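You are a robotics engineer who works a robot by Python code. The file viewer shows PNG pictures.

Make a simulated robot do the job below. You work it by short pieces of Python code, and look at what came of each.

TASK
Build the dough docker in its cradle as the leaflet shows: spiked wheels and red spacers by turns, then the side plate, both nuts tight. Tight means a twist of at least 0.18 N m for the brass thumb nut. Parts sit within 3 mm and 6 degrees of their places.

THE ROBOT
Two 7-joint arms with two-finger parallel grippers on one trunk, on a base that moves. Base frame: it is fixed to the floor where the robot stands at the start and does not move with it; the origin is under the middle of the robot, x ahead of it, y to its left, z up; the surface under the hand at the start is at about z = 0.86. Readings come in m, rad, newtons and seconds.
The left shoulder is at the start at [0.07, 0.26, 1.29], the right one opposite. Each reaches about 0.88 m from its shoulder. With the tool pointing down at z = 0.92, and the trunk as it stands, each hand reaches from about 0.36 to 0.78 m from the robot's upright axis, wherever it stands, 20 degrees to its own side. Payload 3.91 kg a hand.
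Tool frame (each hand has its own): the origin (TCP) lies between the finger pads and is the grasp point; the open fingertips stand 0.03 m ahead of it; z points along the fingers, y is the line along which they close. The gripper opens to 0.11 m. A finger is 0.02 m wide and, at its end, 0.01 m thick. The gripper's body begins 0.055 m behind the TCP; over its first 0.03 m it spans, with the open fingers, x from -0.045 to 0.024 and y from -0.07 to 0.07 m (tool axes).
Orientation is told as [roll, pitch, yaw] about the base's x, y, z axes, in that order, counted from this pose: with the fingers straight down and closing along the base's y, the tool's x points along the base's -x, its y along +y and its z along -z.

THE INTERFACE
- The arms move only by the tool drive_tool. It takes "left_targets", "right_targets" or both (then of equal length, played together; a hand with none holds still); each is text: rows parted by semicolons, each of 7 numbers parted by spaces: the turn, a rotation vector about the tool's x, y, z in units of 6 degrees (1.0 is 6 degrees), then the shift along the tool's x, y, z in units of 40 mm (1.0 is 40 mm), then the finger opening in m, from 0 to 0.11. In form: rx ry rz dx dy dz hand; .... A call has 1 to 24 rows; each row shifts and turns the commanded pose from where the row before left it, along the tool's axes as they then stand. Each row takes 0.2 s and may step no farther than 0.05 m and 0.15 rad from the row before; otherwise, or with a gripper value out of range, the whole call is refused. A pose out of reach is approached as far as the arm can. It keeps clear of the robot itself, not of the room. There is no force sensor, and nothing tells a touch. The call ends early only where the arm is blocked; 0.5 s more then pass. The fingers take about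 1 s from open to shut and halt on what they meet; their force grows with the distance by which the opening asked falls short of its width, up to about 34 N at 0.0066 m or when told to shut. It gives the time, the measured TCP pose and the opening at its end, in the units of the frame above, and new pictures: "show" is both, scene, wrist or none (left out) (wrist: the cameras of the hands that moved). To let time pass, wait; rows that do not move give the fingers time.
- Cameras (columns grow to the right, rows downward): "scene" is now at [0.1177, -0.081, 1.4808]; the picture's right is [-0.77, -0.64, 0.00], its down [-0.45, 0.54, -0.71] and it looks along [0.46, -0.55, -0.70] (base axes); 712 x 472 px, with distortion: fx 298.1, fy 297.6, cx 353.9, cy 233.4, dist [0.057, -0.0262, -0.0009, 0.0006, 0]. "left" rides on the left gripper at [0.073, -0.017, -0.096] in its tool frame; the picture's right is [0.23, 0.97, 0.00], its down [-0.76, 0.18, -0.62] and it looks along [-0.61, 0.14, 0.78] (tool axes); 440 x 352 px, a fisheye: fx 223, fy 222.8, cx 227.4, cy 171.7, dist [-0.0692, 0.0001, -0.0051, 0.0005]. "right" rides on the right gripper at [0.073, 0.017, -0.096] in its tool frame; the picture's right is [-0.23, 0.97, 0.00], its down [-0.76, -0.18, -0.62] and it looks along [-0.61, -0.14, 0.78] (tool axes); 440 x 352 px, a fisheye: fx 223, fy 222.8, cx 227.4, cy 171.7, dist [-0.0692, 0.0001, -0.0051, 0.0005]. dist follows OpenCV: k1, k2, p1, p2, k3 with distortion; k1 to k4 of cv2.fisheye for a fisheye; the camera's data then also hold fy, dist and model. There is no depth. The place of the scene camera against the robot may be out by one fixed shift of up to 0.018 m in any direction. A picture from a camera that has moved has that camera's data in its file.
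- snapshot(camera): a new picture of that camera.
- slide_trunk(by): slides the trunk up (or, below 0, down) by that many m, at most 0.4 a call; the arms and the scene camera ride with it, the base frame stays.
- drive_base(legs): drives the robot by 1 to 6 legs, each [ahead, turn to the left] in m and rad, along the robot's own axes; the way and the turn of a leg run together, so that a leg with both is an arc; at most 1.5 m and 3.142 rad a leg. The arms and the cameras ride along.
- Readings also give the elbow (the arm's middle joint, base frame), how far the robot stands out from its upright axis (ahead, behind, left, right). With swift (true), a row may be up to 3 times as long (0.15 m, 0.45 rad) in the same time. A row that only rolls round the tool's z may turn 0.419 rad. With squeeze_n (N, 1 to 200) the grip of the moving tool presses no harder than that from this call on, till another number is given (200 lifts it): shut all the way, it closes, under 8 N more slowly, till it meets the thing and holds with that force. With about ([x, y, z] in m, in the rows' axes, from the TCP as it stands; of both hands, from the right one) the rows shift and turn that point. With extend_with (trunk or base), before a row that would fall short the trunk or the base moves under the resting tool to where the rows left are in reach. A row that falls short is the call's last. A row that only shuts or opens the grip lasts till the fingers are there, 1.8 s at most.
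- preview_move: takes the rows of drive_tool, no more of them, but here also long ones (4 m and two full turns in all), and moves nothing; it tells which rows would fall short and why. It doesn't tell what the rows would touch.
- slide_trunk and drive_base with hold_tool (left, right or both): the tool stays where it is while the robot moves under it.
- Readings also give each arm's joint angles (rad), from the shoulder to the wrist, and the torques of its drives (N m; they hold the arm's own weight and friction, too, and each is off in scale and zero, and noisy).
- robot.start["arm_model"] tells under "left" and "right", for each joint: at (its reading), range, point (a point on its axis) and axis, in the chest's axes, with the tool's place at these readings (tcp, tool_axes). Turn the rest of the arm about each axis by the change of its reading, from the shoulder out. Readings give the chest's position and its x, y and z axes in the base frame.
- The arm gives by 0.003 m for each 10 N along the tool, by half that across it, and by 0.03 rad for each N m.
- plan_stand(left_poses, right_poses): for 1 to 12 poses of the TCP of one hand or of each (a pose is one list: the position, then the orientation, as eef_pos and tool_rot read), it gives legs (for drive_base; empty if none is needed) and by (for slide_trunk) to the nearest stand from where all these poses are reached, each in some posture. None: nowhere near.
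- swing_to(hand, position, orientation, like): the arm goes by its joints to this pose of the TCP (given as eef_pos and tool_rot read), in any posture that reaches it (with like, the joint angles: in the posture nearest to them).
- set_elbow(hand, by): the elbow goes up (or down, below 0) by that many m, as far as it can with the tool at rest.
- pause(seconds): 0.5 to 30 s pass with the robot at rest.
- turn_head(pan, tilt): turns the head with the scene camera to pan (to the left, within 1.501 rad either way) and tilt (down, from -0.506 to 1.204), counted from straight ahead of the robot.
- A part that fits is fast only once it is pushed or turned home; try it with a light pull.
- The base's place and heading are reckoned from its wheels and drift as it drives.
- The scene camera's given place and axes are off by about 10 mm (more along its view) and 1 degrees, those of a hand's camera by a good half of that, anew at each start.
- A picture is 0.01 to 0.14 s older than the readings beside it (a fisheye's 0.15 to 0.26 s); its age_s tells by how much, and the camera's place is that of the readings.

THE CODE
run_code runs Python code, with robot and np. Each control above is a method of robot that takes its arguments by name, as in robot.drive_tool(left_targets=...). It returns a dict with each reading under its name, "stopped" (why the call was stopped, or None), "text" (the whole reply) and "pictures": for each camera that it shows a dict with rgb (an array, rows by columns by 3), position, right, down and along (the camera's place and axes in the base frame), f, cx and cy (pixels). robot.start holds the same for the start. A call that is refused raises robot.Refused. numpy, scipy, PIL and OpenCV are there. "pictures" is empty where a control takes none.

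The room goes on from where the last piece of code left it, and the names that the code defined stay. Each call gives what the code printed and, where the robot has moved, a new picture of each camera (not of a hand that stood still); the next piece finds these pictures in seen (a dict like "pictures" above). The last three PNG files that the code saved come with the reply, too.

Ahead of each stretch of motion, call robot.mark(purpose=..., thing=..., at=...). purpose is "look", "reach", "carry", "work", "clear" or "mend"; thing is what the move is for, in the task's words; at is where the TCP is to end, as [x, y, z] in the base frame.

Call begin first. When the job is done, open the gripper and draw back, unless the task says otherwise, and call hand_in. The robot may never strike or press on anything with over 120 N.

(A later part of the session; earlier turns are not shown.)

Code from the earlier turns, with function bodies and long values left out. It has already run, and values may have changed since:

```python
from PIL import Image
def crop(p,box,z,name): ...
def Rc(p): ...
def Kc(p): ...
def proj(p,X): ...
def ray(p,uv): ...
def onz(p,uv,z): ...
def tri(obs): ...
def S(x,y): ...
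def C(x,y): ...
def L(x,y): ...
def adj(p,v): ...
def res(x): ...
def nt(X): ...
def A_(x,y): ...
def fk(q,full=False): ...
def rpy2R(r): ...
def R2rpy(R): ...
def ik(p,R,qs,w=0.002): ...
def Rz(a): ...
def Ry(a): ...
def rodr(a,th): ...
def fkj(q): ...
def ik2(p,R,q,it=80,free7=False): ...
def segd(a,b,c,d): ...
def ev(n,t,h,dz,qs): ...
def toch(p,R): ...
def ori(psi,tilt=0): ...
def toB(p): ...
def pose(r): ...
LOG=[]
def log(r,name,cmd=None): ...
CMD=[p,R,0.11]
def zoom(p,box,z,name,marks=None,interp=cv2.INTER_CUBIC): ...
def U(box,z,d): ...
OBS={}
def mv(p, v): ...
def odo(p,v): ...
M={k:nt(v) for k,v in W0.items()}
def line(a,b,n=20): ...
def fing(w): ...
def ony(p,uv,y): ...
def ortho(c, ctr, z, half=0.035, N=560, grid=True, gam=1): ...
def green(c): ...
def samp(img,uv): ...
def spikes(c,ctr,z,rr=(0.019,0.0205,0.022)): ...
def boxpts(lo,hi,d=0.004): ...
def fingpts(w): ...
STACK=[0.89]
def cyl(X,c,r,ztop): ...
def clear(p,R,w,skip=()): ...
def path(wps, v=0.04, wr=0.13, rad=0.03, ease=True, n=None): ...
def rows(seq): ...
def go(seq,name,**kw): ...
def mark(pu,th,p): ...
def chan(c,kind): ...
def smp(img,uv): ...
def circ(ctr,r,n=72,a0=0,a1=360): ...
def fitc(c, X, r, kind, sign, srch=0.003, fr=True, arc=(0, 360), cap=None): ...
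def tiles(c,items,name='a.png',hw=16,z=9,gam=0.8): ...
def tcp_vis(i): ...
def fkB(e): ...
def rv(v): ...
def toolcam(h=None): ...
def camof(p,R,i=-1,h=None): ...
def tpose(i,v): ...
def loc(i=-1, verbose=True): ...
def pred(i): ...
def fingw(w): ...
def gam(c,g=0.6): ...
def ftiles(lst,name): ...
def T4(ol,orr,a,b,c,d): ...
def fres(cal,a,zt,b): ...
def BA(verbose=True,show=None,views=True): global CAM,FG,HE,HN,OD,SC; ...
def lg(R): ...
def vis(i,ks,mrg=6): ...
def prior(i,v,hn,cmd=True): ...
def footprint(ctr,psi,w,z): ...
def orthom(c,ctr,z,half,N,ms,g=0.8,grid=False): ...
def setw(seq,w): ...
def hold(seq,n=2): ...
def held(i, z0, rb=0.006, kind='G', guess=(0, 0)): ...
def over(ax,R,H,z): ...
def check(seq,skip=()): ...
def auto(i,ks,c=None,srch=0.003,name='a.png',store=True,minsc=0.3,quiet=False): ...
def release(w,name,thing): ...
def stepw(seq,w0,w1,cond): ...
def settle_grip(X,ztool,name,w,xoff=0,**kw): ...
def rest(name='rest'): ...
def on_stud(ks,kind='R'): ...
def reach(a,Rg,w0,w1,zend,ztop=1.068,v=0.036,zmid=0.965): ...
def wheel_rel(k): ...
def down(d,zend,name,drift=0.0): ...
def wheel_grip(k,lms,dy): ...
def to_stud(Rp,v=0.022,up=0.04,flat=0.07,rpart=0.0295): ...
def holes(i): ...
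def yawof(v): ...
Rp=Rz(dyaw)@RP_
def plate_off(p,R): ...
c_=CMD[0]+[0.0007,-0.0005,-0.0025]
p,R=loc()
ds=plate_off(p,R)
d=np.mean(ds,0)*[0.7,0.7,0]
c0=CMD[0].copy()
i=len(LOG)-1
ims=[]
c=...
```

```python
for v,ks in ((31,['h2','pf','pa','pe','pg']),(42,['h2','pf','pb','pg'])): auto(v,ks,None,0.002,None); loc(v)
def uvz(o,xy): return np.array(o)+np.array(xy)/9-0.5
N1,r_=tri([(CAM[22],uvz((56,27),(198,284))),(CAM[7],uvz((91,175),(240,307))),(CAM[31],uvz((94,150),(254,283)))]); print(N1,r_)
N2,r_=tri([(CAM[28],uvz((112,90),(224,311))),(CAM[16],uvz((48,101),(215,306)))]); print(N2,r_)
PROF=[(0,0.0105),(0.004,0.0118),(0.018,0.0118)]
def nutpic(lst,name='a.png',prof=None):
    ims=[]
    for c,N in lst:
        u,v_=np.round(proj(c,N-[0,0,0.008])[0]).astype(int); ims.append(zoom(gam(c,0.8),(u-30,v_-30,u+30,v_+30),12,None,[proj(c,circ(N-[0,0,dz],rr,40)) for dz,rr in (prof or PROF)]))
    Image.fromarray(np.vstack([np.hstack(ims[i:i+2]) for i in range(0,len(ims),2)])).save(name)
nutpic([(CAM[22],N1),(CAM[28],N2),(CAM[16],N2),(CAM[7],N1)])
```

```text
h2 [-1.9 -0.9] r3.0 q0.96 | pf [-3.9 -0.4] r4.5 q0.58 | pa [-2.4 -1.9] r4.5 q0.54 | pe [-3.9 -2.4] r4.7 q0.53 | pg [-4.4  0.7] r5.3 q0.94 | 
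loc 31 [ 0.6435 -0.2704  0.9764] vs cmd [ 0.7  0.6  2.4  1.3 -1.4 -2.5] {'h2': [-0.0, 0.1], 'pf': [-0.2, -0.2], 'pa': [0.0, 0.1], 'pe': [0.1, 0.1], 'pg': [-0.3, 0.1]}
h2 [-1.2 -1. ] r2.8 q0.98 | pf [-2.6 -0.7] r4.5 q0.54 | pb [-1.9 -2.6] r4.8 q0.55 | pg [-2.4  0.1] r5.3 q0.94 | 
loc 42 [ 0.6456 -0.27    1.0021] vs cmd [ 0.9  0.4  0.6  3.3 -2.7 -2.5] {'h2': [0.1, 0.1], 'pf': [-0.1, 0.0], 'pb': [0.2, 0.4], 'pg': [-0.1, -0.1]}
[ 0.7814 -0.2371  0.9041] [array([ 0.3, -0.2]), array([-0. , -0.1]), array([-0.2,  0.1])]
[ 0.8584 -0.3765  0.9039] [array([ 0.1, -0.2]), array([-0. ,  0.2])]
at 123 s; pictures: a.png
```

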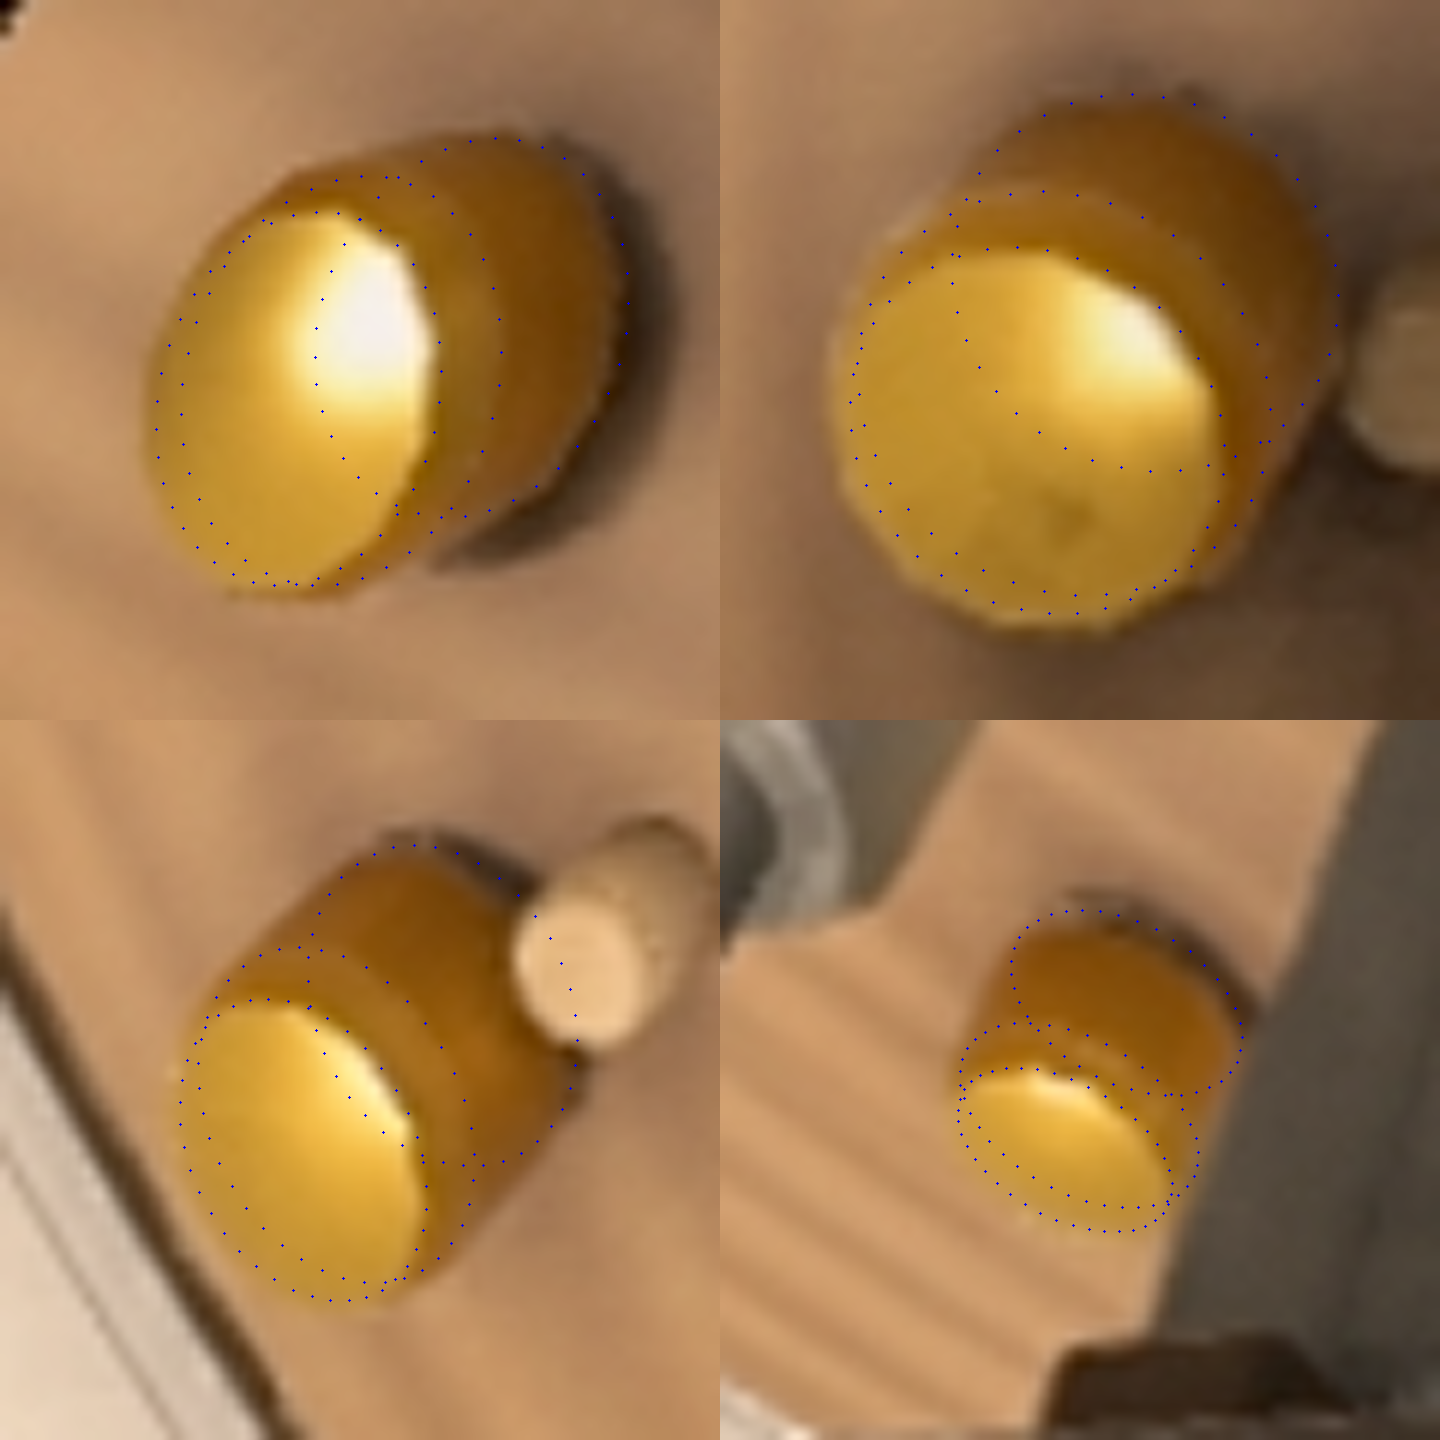

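```python
mark("clear","side plate",CMD[0])
e=go(hold([(CMD[0].copy(),CMD[1],0.090)],1),'release plate')
i=len(LOG)-1; auto(i,['pc'],None,0.002,None); c=pred(-1)
zoom(c,(170,105,295,185),10,'c.png',[proj(c,circ(M[k],0.002,16)) for k in('axtop','posttop')])
N1[2]=N2[2]=0.9043; STACK[0]=1.003
ZN=0.0145
seq=path([(CMD[0]+[0.006,0,0.04],ori(2,13),0),((0.72,-0.265,1.075),ori(70,3),0),((N1[0]-0.005,N1[1]-0.002,1.03),ori(140),0),((N1[0],N1[1],0.965),ori(180),0),((N1[0],N1[1],0.928),ori(180),0)],v=0.025,wr=0.26,rad=0.025)
seq=hold(stepw(seq,0.090,0.040,lambda p:p[0]>0.70)+[(np.r_[N1[:2],0.9235],ori(180),0.040)],2); check(seq)
print(np.array([np.r_[a,np.degrees(np.arctan2(-b[0,1],b[1,1]))] for a,b,_ in seq]).round(3)); print(robot.preview_move(right_targets=rows(seq))['text'])
```

```text
64 release plate t 123.5 stop None p [ 0.6481 -0.2954  1.0275] grip 0.0903 q [ 1.916  0.665 -2.157  1.92  -1.237  0.38   2.763] tq [19.65, -2.81, 6.24, -0.57, -0.28, 0.23, 0.09]
   err mm [-0.   0.4 -2.8] rot mrad [-1.2  2.3  5. ]
pc [-0.   0.5] r4.6 q0.63 | 
20 rows; nearest mm: [('fing-stack', 2), ('fing-post', 14), ('fing-axle', 15), ('fing-pa', 28)]
[[  0.65   -0.296   1.043   0.407]
 [  0.654  -0.295   1.06    1.813]
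 [  0.665  -0.291   1.069  14.283]
 [  0.68   -0.284   1.072  28.478]
 [  0.694  -0.277   1.073  42.686]
 [  0.707  -0.271   1.073  56.882]
 [  0.72   -0.265   1.071  71.06 ]
 [  0.732  -0.259   1.065  85.368]
 [  0.744  -0.254   1.056  99.68 ]
 [  0.755  -0.249   1.047 113.992]
 [  0.767  -0.243   1.035 128.302]
 [  0.775  -0.24    1.021 142.613]
 [  0.779  -0.238   1.002 156.934]
 [  0.78   -0.238   0.978 171.256]
 [  0.781  -0.237   0.954 180.   ]
 [  0.781  -0.237   0.936 180.   ]
 [  0.781  -0.237   0.928 180.   ]
 [  0.781  -0.237   0.924 180.   ]
 [  0.781  -0.237   0.924 180.   ]
 [  0.781  -0.237   0.924 180.   ]]
every row is in reach
at 124 s; pictures: scene, right, c.png
```

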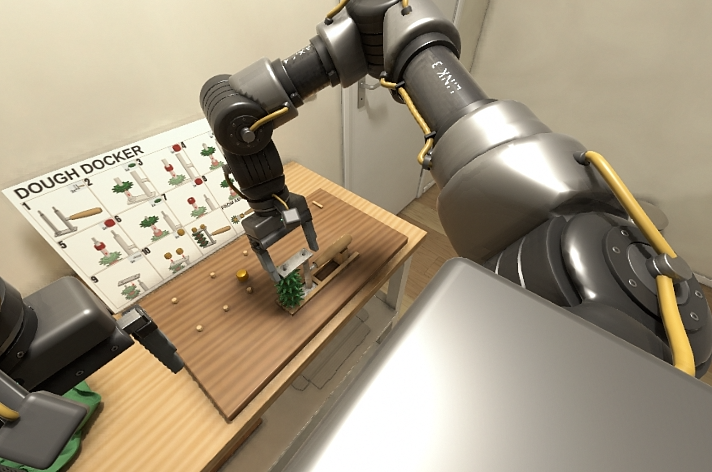

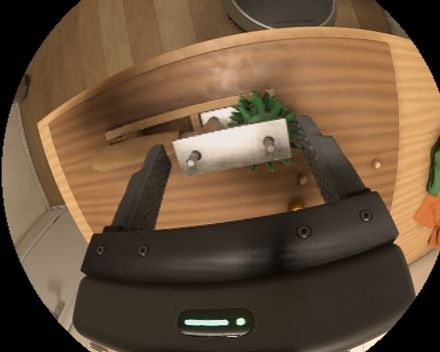

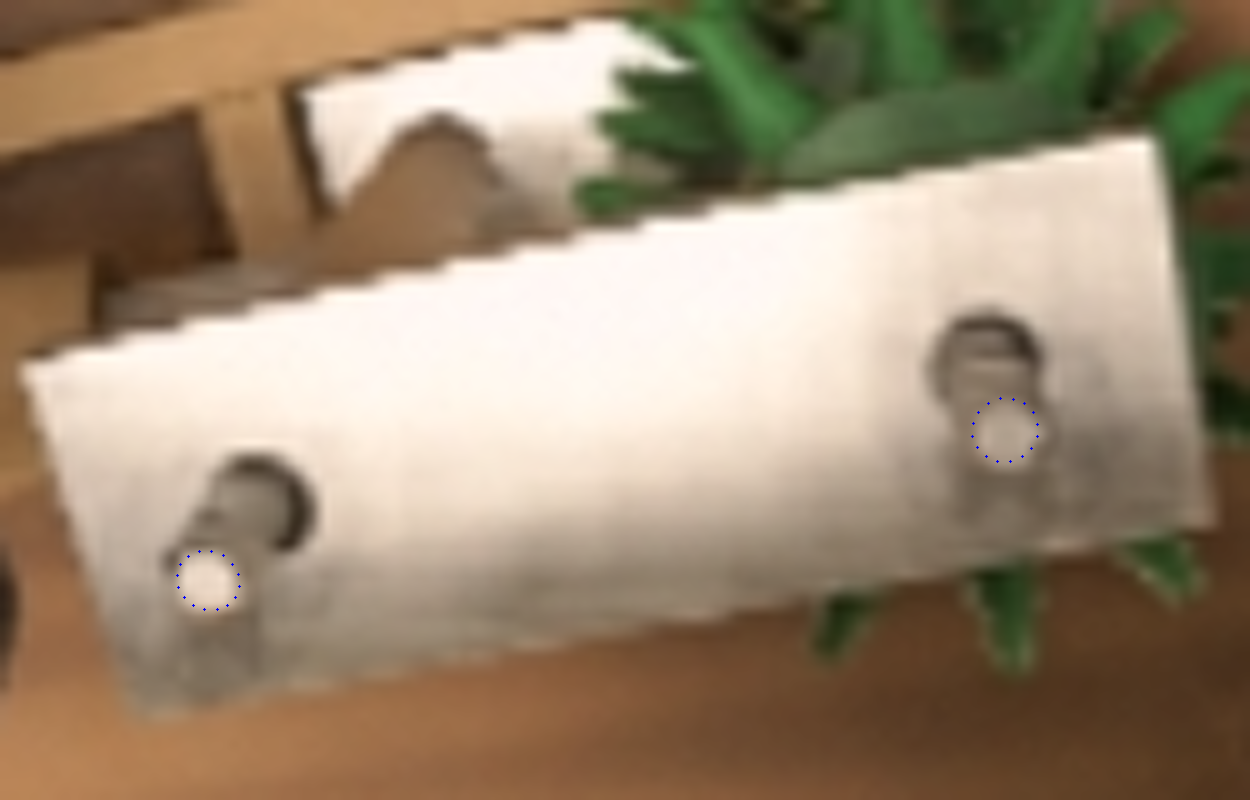

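```python
OBS[i].update(U((170,105),10,dict(axtop=(1005,431),posttop=(208,582)))); p,R=loc()
for k,uv in (('axtop',(986,366)),('posttop',(258,503))):
    rr_=ray(CAM[i],np.array([170,105])+np.array(uv)/10-0.5)[0]; o_=CAM[i]['position']; l=((M[k]-o_)[:2]@rr_[:2])/(rr_[:2]@rr_[:2]); print(k,o_+l*rr_)
mark("reach","first brass thumb nut",np.r_[N1[:2],0.919])
e=go(seq,'at n1',swift=True)
c=pred(-1); zoom(c,(40,0,420,250),4,'b.png',[proj(c,list(M.values()))])
zoom(e['scene'],(230,220,350,330),8,'c.png'); print(e['r']['text'])
```

```text
loc 64 [ 0.6484 -0.2952  1.0287] vs cmd [ 0.3  0.6 -1.5 -1.   2.7  5. ] {'pc': [-0.1, 0.1], 'axtop': [0.0, 0.0], 'posttop': [-0.0, -0.0]}
axtop [ 0.6446 -0.2702  1.004 ]
posttop [ 0.6447 -0.3201  1.0023]
65 at n1 t 127.8 stop None p [ 0.7824 -0.2345  0.9238] grip 0.0399 q [ 1.684  0.396 -2.208  1.45  -0.993  0.171 -0.49 ] tq [24.01, 0.43, 5.86, -1.26, -0.13, 0.03, 0.03]
   err mm [1.  2.7 0.3] rot mrad [-2.  -0.   1.5]
time_s: 127.8
left_eef_pos: [0.4867, -0.1759, 1.2004]
left_tool_rot: [-0.001, -0.001, -0.338]
left_grip_width: 0.1099
left_joint angles: [2.327, 0.0, -1.681, 2.173, -1.011, 0.548, -2.421]
left_joint torques: [13.7, 4.91, 5.45, -3.14, 0.09, -0.06, -0.09]
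left_elbow: [0.5949, 0.0332, 1.5441]
right_eef_pos: [0.655, -0.4879, 0.9238]
right_tool_rot: [0.002, 0.0, 2.794]
right_grip_width: 0.0399
right_joint angles: [1.684, 0.396, -2.208, 1.45, -0.993, 0.171, -0.49]
right_joint torques: [24.01, 0.43, 5.86, -1.26, -0.13, 0.03, 0.03]
right_elbow: [0.4625, -0.5698, 1.3088]
right joints allow a turn about the tool's z of: [3.665, -2.618]
trunk travel left (down, up): [-0.8, 0.14]
robot x, y, heading: [0.1911, -0.0661, -0.337]
stands out: [0.68, 0.284, 0.323, 0.466]
chest position: [0.1893, -0.0665, 1.2879]
chest axes: [[0.9433, -0.3321, -0.0001], [0.3321, 0.9433, 0.0001], [0.0001, -0.0001, 1.0]]
head pan, tilt: [-0.874, 0.778]
at 128 s; pictures: scene, right, b.png, c.png
```

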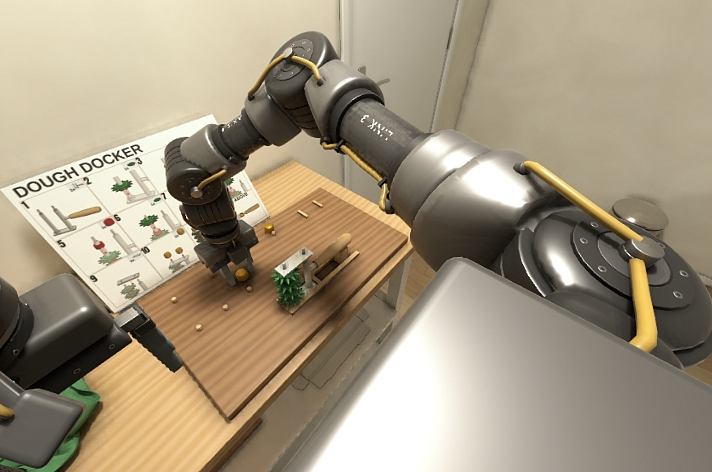

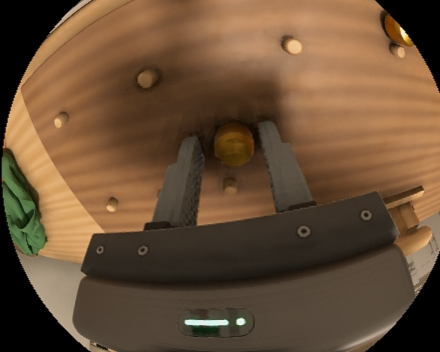

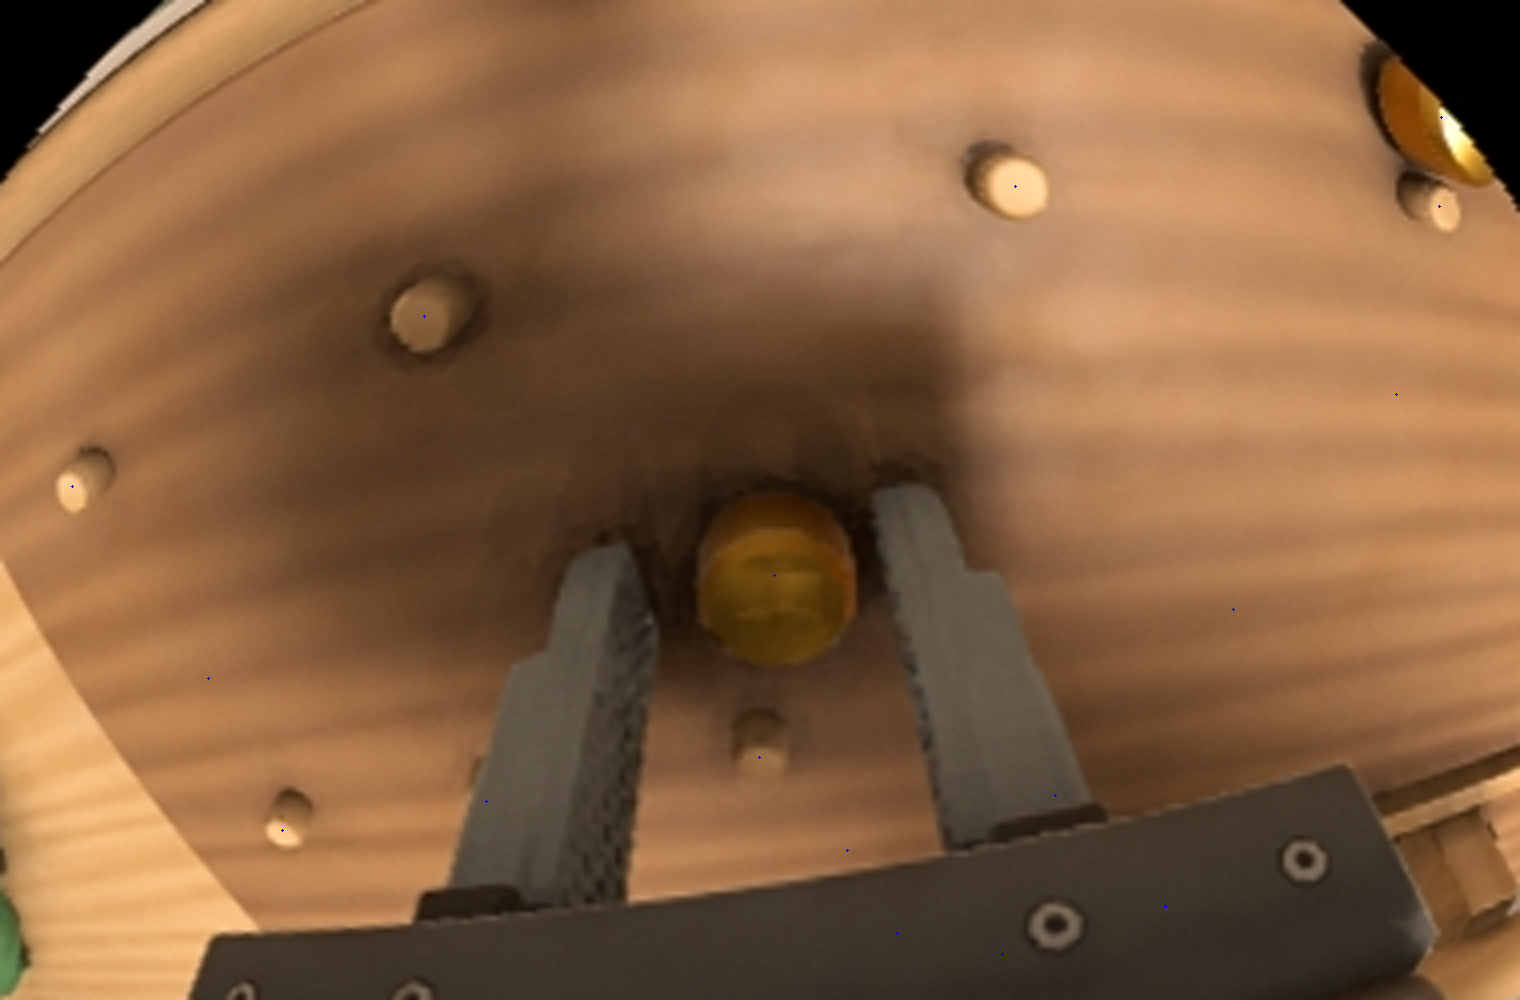

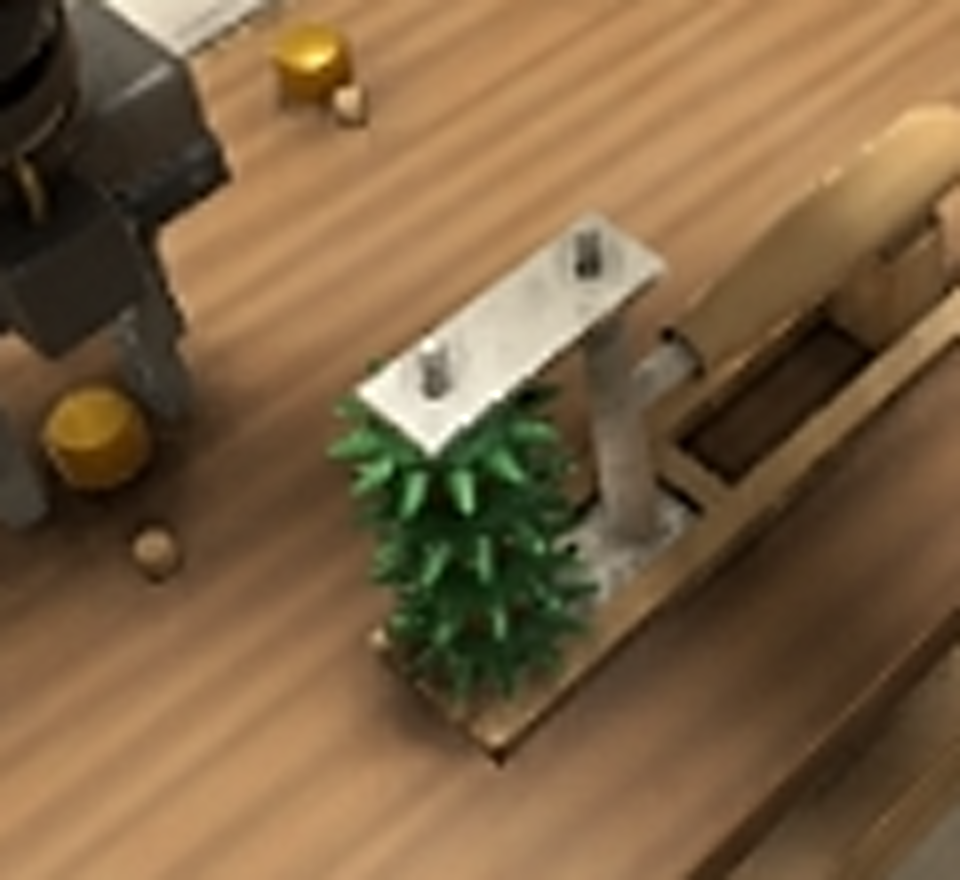

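```python
import inspect
i=len(LOG)-1
o=auto(i,['pa','pc','pd','pe','pf','pg'],None,0.003,'a.png')
print(o)
p,R=loc(i)
print(p,R)
print('N1 in tool',R.T@(N1-p))
c=CAM[i]
print(c.keys())
from PIL import Image
Image.fromarray(c['rgb']).resize((1320,1056),Image.BICUBIC).save('b.png')
```

```text
pa [-1.1 -0.6] r4.1 q0.34 | pc [-1.4  0.8] r4.8 q0.56 | pd [-0.9  1.1] r4.7 q0.55 | pe [-0.3  0.8] r5.2 q0.61 | pf [-0.1 -0.3] r4.6 q0.57 | pg [-0.4 -1.8] r4.7 q0.60 | 
None
loc 65 [ 0.7828 -0.235   0.923 ] vs cmd [ 1.5  2.2 -0.5 -0.9  0.3  1.3] {'pa': [-0.7, 0.2], 'pc': [-0.1, -0.0], 'pd': [-0.1, -0.4], 'pe': [0.6, -0.0], 'pf': [0.2, 0.3], 'pg': [-0.5, -0.2]}
[ 0.7828 -0.235   0.923 ] [[ 1.      0.0013 -0.0003]
 [ 0.0013 -1.     -0.0009]
 [-0.0003  0.0009 -1.    ]]
N1 in tool [-0.0015  0.0021  0.0187]
dict_keys(['position', 'right', 'down', 'along', 'f', 'cx', 'cy', 'fy', 'dist', 'model', 'age_s', 'rgb'])
at 128 s; pictures: a.png, b.png
```

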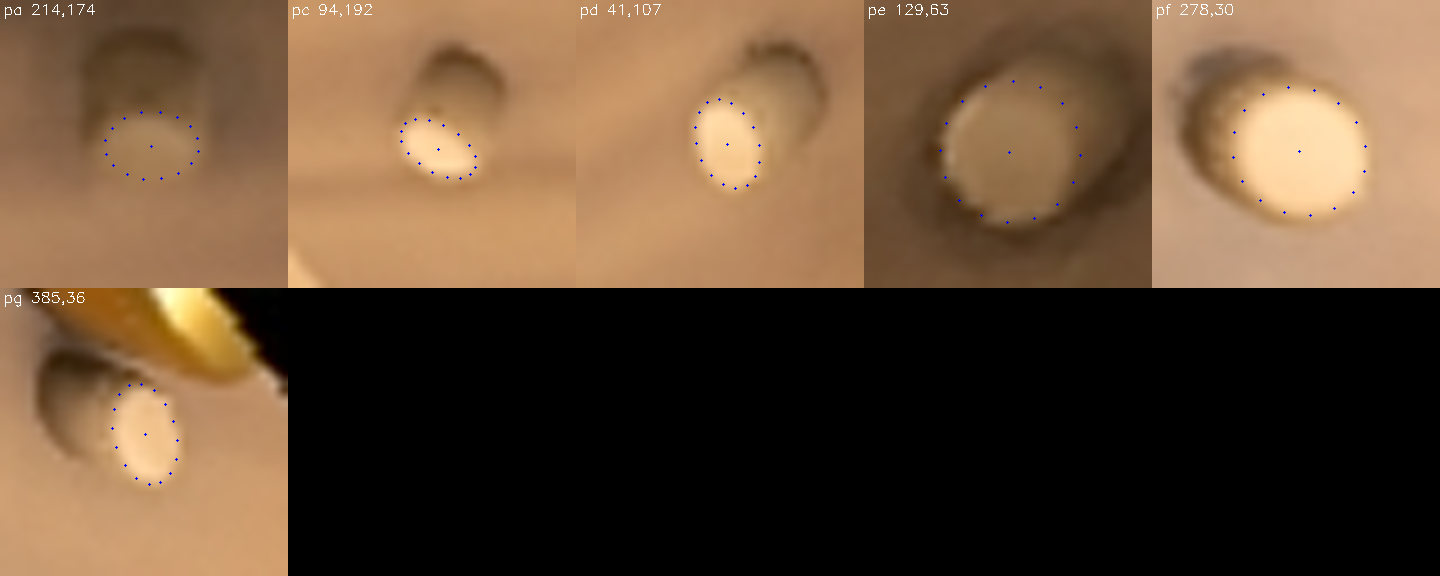

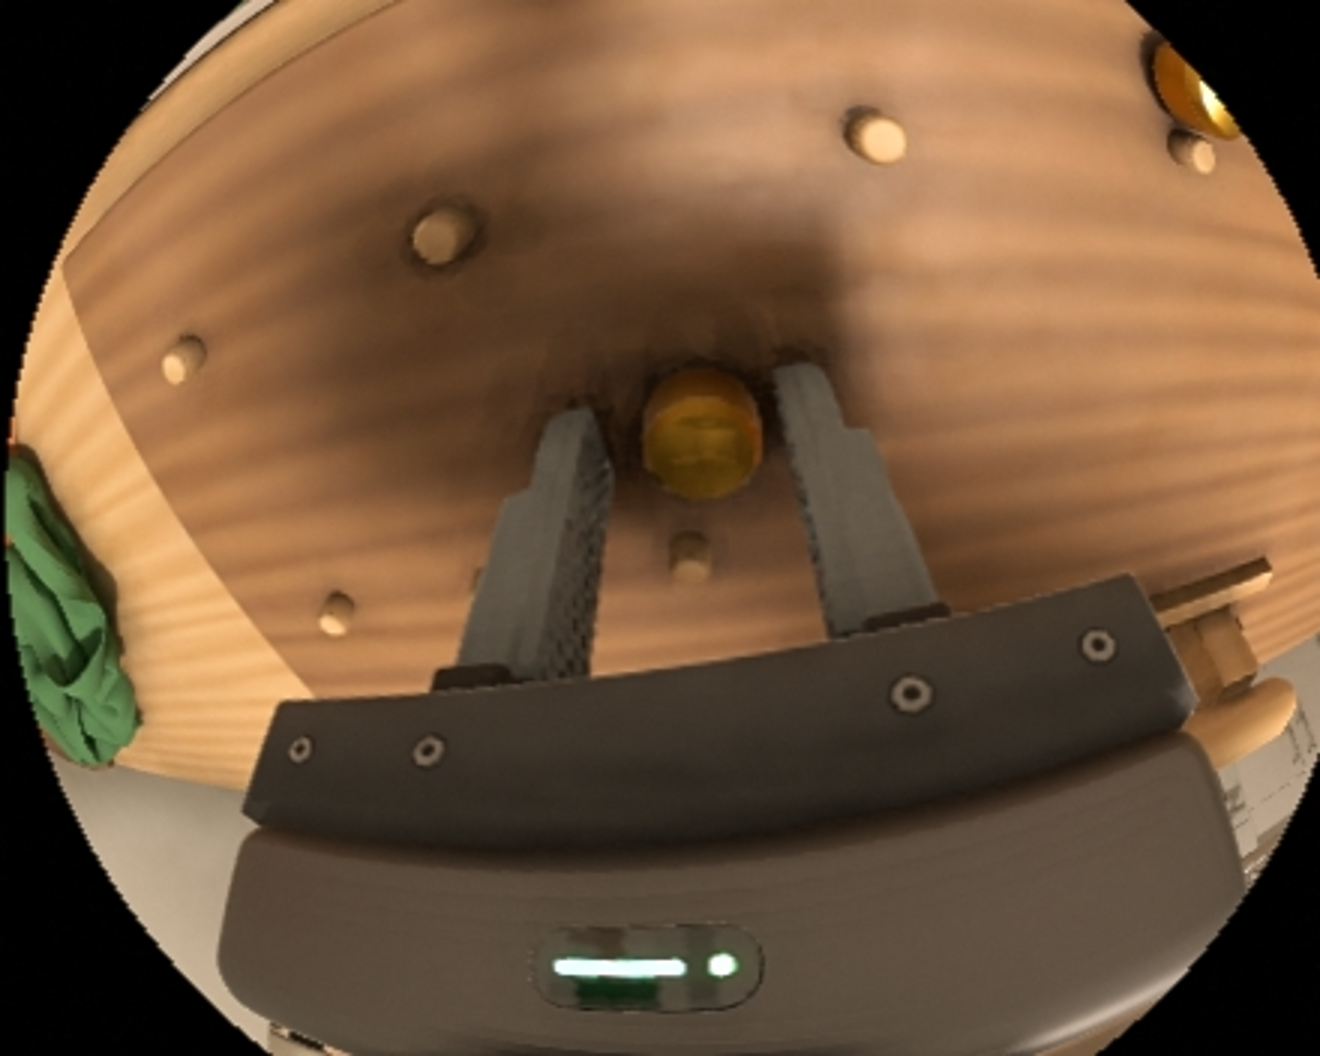

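```python
c=CAM[i]
nutpic([(c,N1),(CAM[i-1],N1)],'a.png')
print(ZN, N1, N2)
uv=proj(c,N1); print(uv)
zoom(c,(int(uv[0])-35,int(uv[1])-40,int(uv[0])+35,int(uv[1])+30),14,'b.png')
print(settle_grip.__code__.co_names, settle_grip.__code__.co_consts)
```

```text
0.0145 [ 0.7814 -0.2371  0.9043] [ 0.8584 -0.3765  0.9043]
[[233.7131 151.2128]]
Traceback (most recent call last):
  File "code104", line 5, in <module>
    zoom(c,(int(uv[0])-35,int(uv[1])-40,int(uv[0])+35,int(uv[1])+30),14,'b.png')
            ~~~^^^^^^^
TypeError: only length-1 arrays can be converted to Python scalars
at 128 s; pictures: a.png
```

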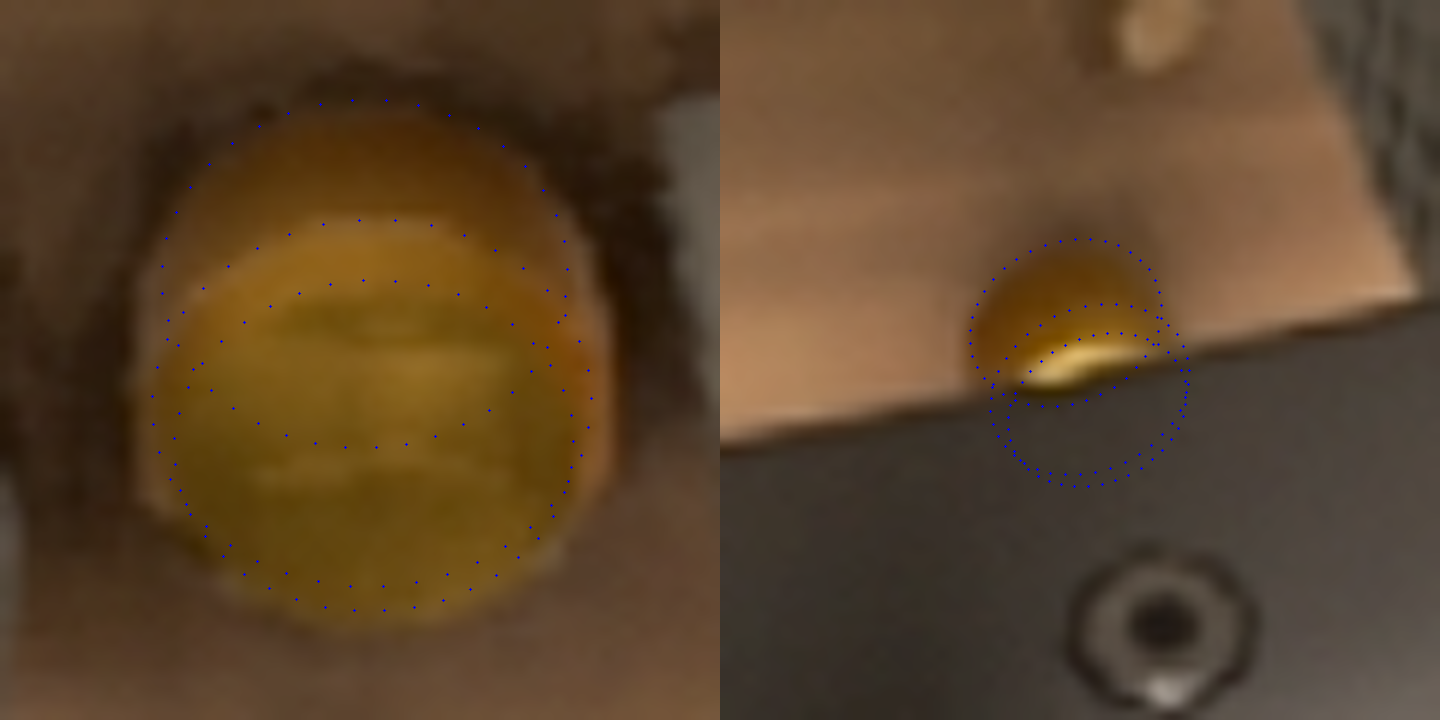

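```python
def vis(X):
    out=[]
    for k,c in CAM.items():
        if c is None: continue
        d=X-np.array(c['position']); dist=np.linalg.norm(d)
        ang=np.degrees(np.arccos(d@np.array(c['along'])/dist))
        uv=proj(c,X)[0]
        if ang<60 and 15<uv[0]<425 and 15<uv[1]<215:
            out.append((k,round(dist,3),np.round(uv).tolist(),round(np.degrees(np.arctan2(-d[1],-d[0]))),round(np.degrees(np.arcsin(-d[2]/dist)))))
    return out
for o in vis(N1): print(o)
print()
for o in vis(N2): print(o)
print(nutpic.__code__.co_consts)
```

```text
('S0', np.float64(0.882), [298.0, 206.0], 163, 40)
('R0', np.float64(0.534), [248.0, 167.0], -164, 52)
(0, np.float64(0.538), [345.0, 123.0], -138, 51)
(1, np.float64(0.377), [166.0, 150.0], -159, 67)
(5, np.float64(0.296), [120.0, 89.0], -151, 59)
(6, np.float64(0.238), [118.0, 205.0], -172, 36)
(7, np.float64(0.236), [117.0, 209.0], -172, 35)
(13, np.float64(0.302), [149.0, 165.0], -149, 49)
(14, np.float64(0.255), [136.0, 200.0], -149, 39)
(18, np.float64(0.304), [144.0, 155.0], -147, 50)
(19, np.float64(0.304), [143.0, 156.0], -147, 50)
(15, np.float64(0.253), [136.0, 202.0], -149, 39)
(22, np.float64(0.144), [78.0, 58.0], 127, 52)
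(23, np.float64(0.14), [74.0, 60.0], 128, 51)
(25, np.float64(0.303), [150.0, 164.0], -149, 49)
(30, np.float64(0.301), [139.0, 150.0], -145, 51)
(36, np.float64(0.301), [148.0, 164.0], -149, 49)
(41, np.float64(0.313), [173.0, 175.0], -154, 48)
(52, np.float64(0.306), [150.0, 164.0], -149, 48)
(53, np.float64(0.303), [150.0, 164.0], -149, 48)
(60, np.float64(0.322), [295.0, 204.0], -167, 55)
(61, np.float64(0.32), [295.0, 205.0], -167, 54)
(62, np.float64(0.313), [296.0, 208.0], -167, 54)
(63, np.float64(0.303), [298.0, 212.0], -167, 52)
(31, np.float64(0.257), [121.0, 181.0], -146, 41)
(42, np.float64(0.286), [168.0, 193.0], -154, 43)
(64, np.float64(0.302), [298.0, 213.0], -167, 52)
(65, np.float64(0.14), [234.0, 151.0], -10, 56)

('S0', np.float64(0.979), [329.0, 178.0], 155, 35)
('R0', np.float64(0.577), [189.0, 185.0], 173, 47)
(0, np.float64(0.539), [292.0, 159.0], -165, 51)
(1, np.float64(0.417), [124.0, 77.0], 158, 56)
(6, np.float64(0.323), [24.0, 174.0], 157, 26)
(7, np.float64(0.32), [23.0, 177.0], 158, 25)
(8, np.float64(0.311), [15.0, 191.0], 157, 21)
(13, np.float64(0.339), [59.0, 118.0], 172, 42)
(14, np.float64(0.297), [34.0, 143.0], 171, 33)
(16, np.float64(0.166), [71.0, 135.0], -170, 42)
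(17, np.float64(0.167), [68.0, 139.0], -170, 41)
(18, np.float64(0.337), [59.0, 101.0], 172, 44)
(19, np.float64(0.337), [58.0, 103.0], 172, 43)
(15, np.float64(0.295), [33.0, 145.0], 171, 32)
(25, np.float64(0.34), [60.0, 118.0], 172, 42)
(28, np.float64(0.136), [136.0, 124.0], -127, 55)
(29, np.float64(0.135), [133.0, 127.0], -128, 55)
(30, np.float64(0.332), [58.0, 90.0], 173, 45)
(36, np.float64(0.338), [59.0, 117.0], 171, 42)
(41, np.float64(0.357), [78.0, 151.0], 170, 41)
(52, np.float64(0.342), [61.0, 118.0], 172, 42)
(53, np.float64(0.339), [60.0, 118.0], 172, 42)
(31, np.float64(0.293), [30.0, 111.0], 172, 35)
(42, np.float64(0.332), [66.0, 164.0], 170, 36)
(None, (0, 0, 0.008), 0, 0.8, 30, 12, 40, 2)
at 128 s; pictures: none, as the robot has not moved
```

```python
import cv2
def nutp(lst,prof,name='a.png',Z=14,H=26,gm=0.8):
    tiles=[]
    for c,X in lst:
        u=proj(c,X-np.array([0,0,0.008]))[0]; x0=int(u[0])-H; y0=int(u[1])-H
        im=np.pad(c['rgb'],((60,60),(60,60),(0,0)))[y0+60:y0+60+2*H,x0+60:x0+60+2*H]
        im=(255*(im/255.)**gm).astype(np.uint8)
        im=cv2.resize(im,None,fx=Z,fy=Z,interpolation=cv2.INTER_CUBIC)
        for dz,r in prof:
            for q in proj(c,circ(X+np.array([0,0,dz]),r,48)):
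                cv2.circle(im,(int((q[0]-x0+.5)*Z),int((q[1]-y0+.5)*Z)),1,(0,0,255),-1)
        tiles.append(im)
    while len(tiles)%2: tiles.append(tiles[0]*0)
    Image.fromarray(np.vstack([np.hstack(tiles[k:k+2]) for k in range(0,len(tiles),2)])).save(name)
prof=[(0,0.011),(-0.003,0.013),(-0.016,0.013)]
nutp([(CAM[65],N1),(CAM[23],N1),(CAM[29],N2),(CAM[17],N2)],prof,'a.png')
nutp([(CAM[65],N1),(CAM[23],N1),(CAM[29],N2),(CAM[17],N2)],[],'b.png')
```

```text
at 128 s; pictures: a.png, b.png
```

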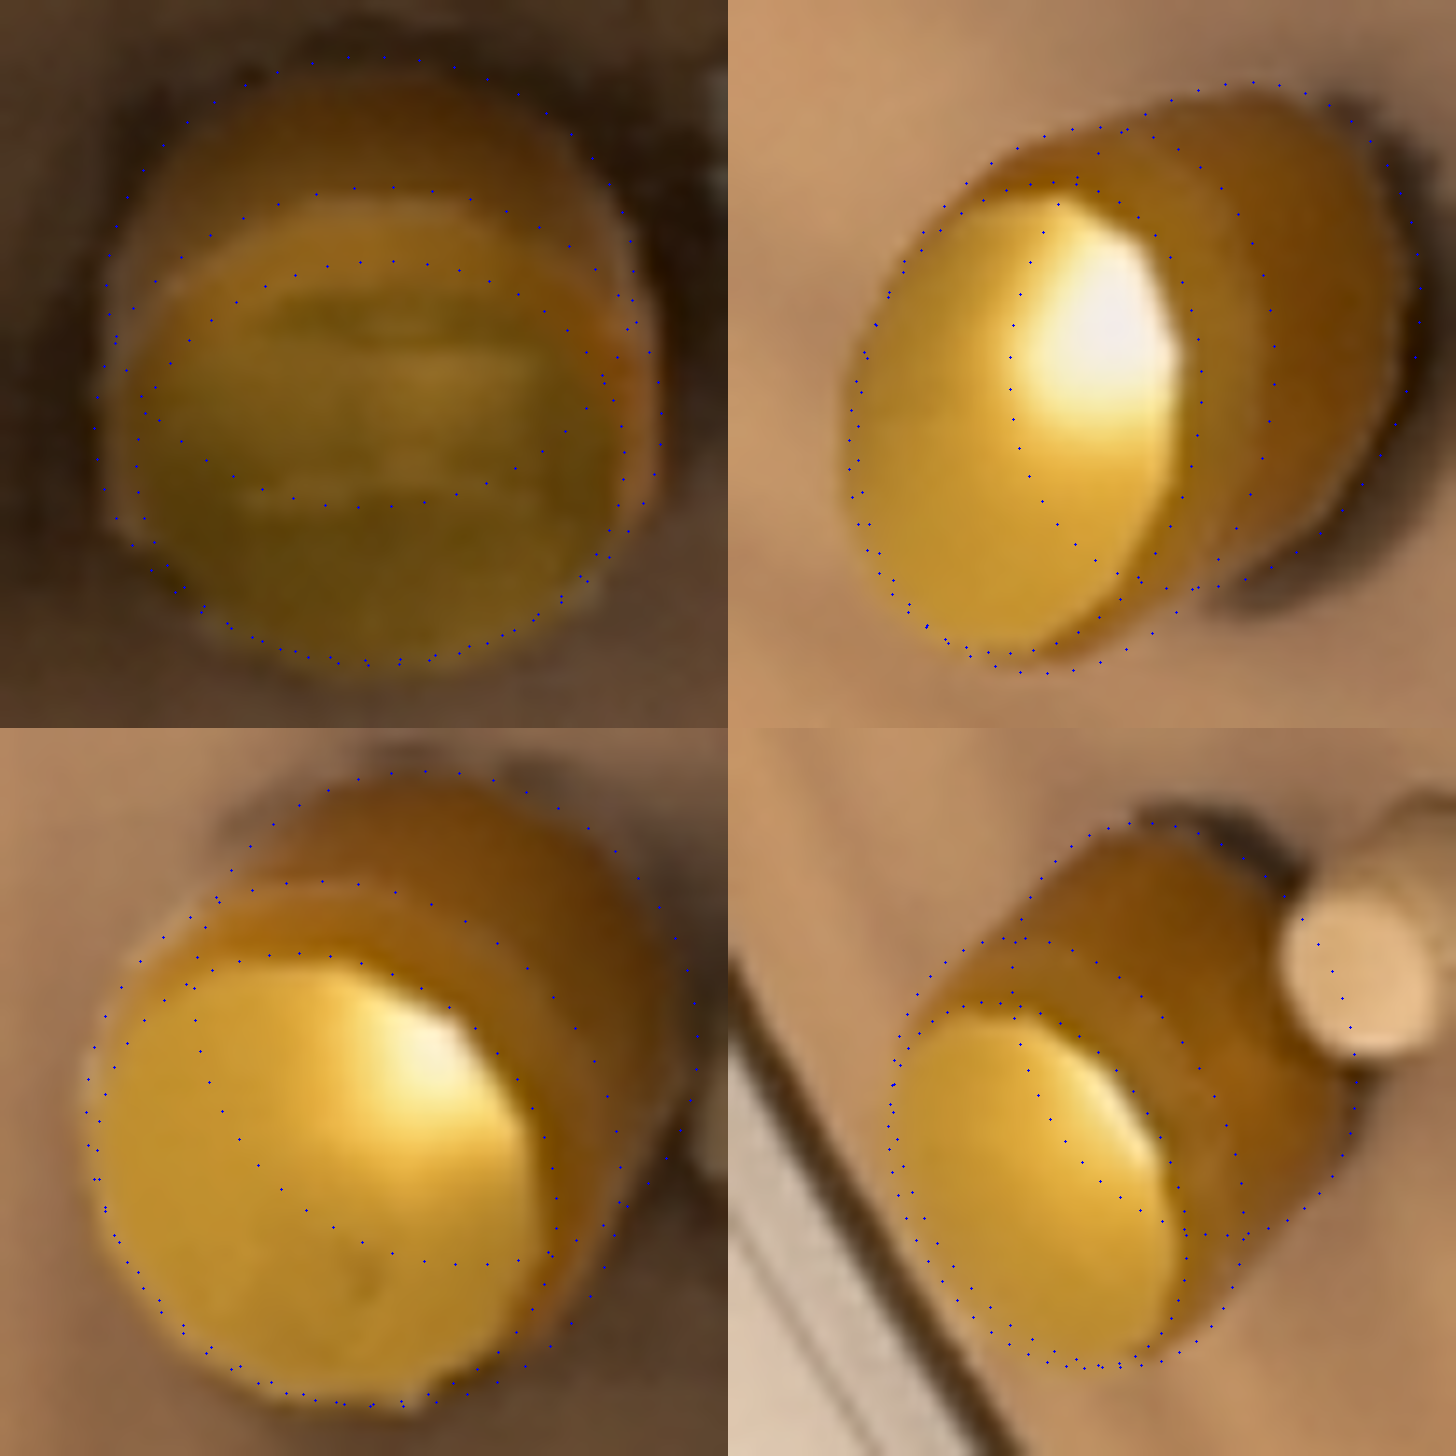

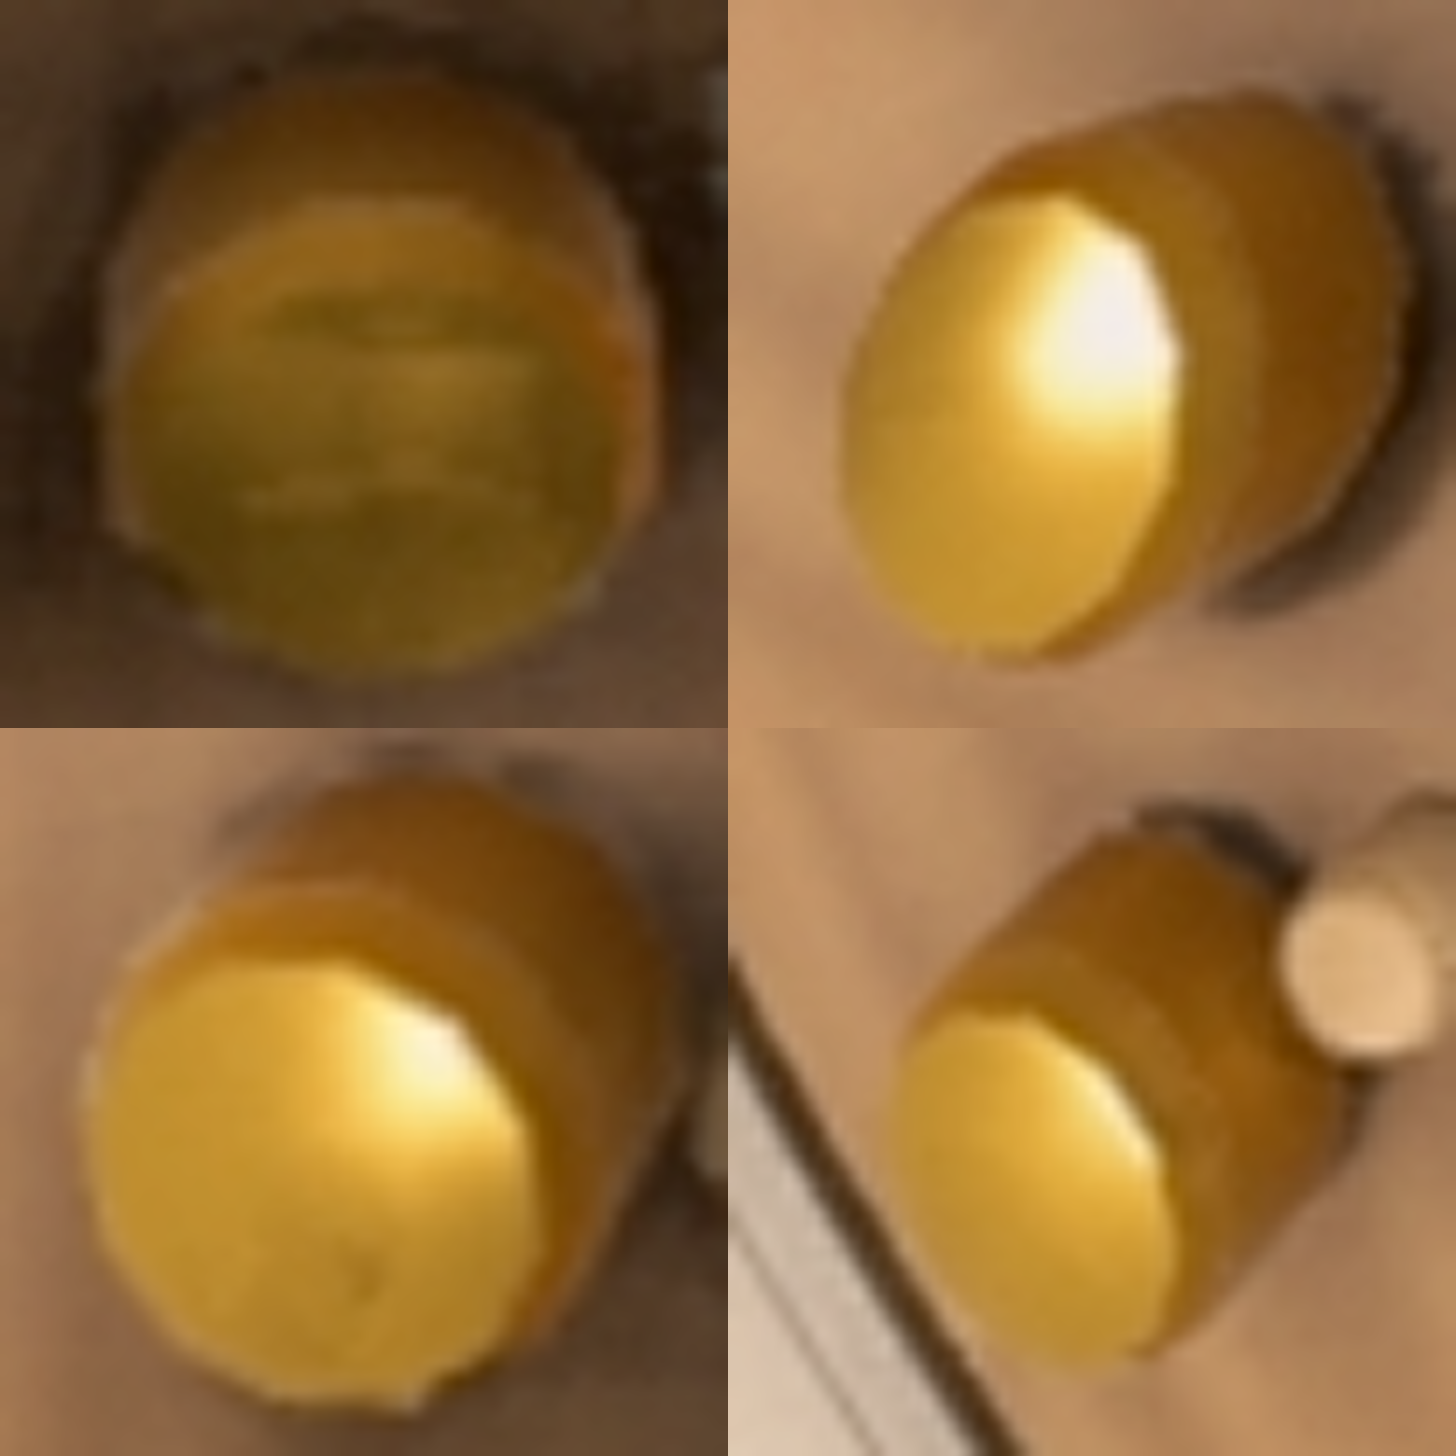

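```python
N1=np.array([0.7812,-0.2371,0.9053]); N2=np.array([0.8584,-0.3765,0.9052]); ZN=0.0138
mark('reach','first brass thumb nut',N1+[0,0,ZN])
settle_grip(N1,ZN,'grip n1',0.0,squeeze_n=200)
```

```text
shift [-1.6359  2.1242  3.899 ]
66 grip n1 t 128.5 stop None p [ 0.7819 -0.2367  0.9207] grip 0.0249 q [ 1.677  0.4   -2.21   1.45  -0.988  0.164 -0.494] tq [23.42, 0.22, 5.68, -1.01, -0.12, 0.05, 0.05]
   err mm [2.2 2.5 1.1] rot mrad [ 0.  -2.   1.5]
at 129 s; pictures: scene, right
```

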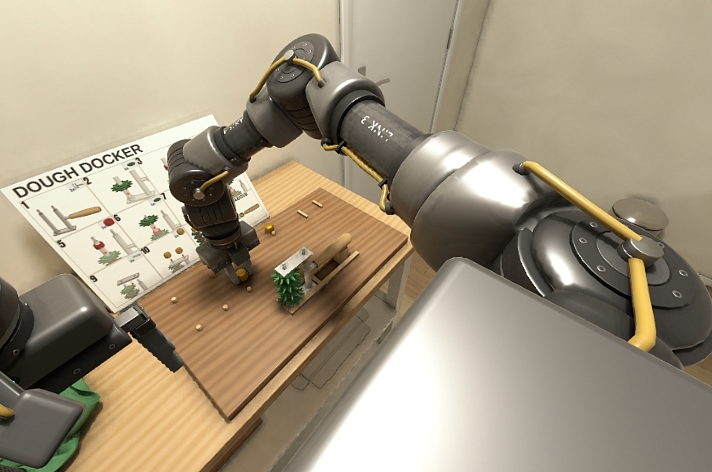

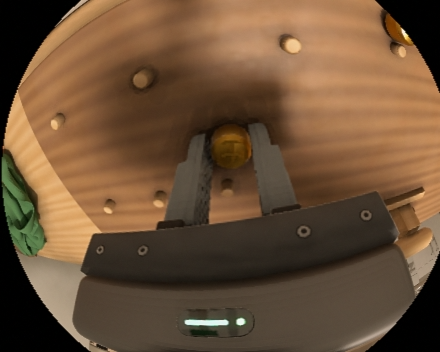

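```python
i=len(LOG)-1
auto(i,['pa','pb','pc','pd','pe','pf','pg'],None,0.003,'a.png')
p,R=loc(i)
print('N1 in tool',R.T@(N1-p))
Xc=p+R@np.array([0,0,(R.T@(N1-p))[2]])
nutp([(CAM[i],N1),(CAM[i],Xc)],prof,'b.png')
```

```text
pa [-0.  -0.8] r4.0 q0.36 | pb [-0.6  0.1] r4.7 q0.53 | pc [-0.7 -0. ] r4.9 q0.60 | pd [-0.6  0.2] r4.8 q0.56 | pe [0.5 0.3] r4.9 q0.65 | pf [ 0.5 -0.6] r4.5 q0.59 | pg [ 0.2 -1.7] r4.7 q0.62 | 
loc 66 [ 0.7816 -0.2368  0.9196] vs cmd [ 1.8  2.4  0.  -0.2  0.   1. ] {'pa': [-0.3, 0.4], 'pb': [0.1, -0.2], 'pc': [-0.3, -0.1], 'pd': [-0.4, -0.6], 'pe': [0.7, 0.2], 'pf': [0.2, 0.4], 'pg': [-0.4, -0.3]}
N1 in tool [-0.0004  0.0003  0.0143]
at 129 s; pictures: a.png, b.png
```

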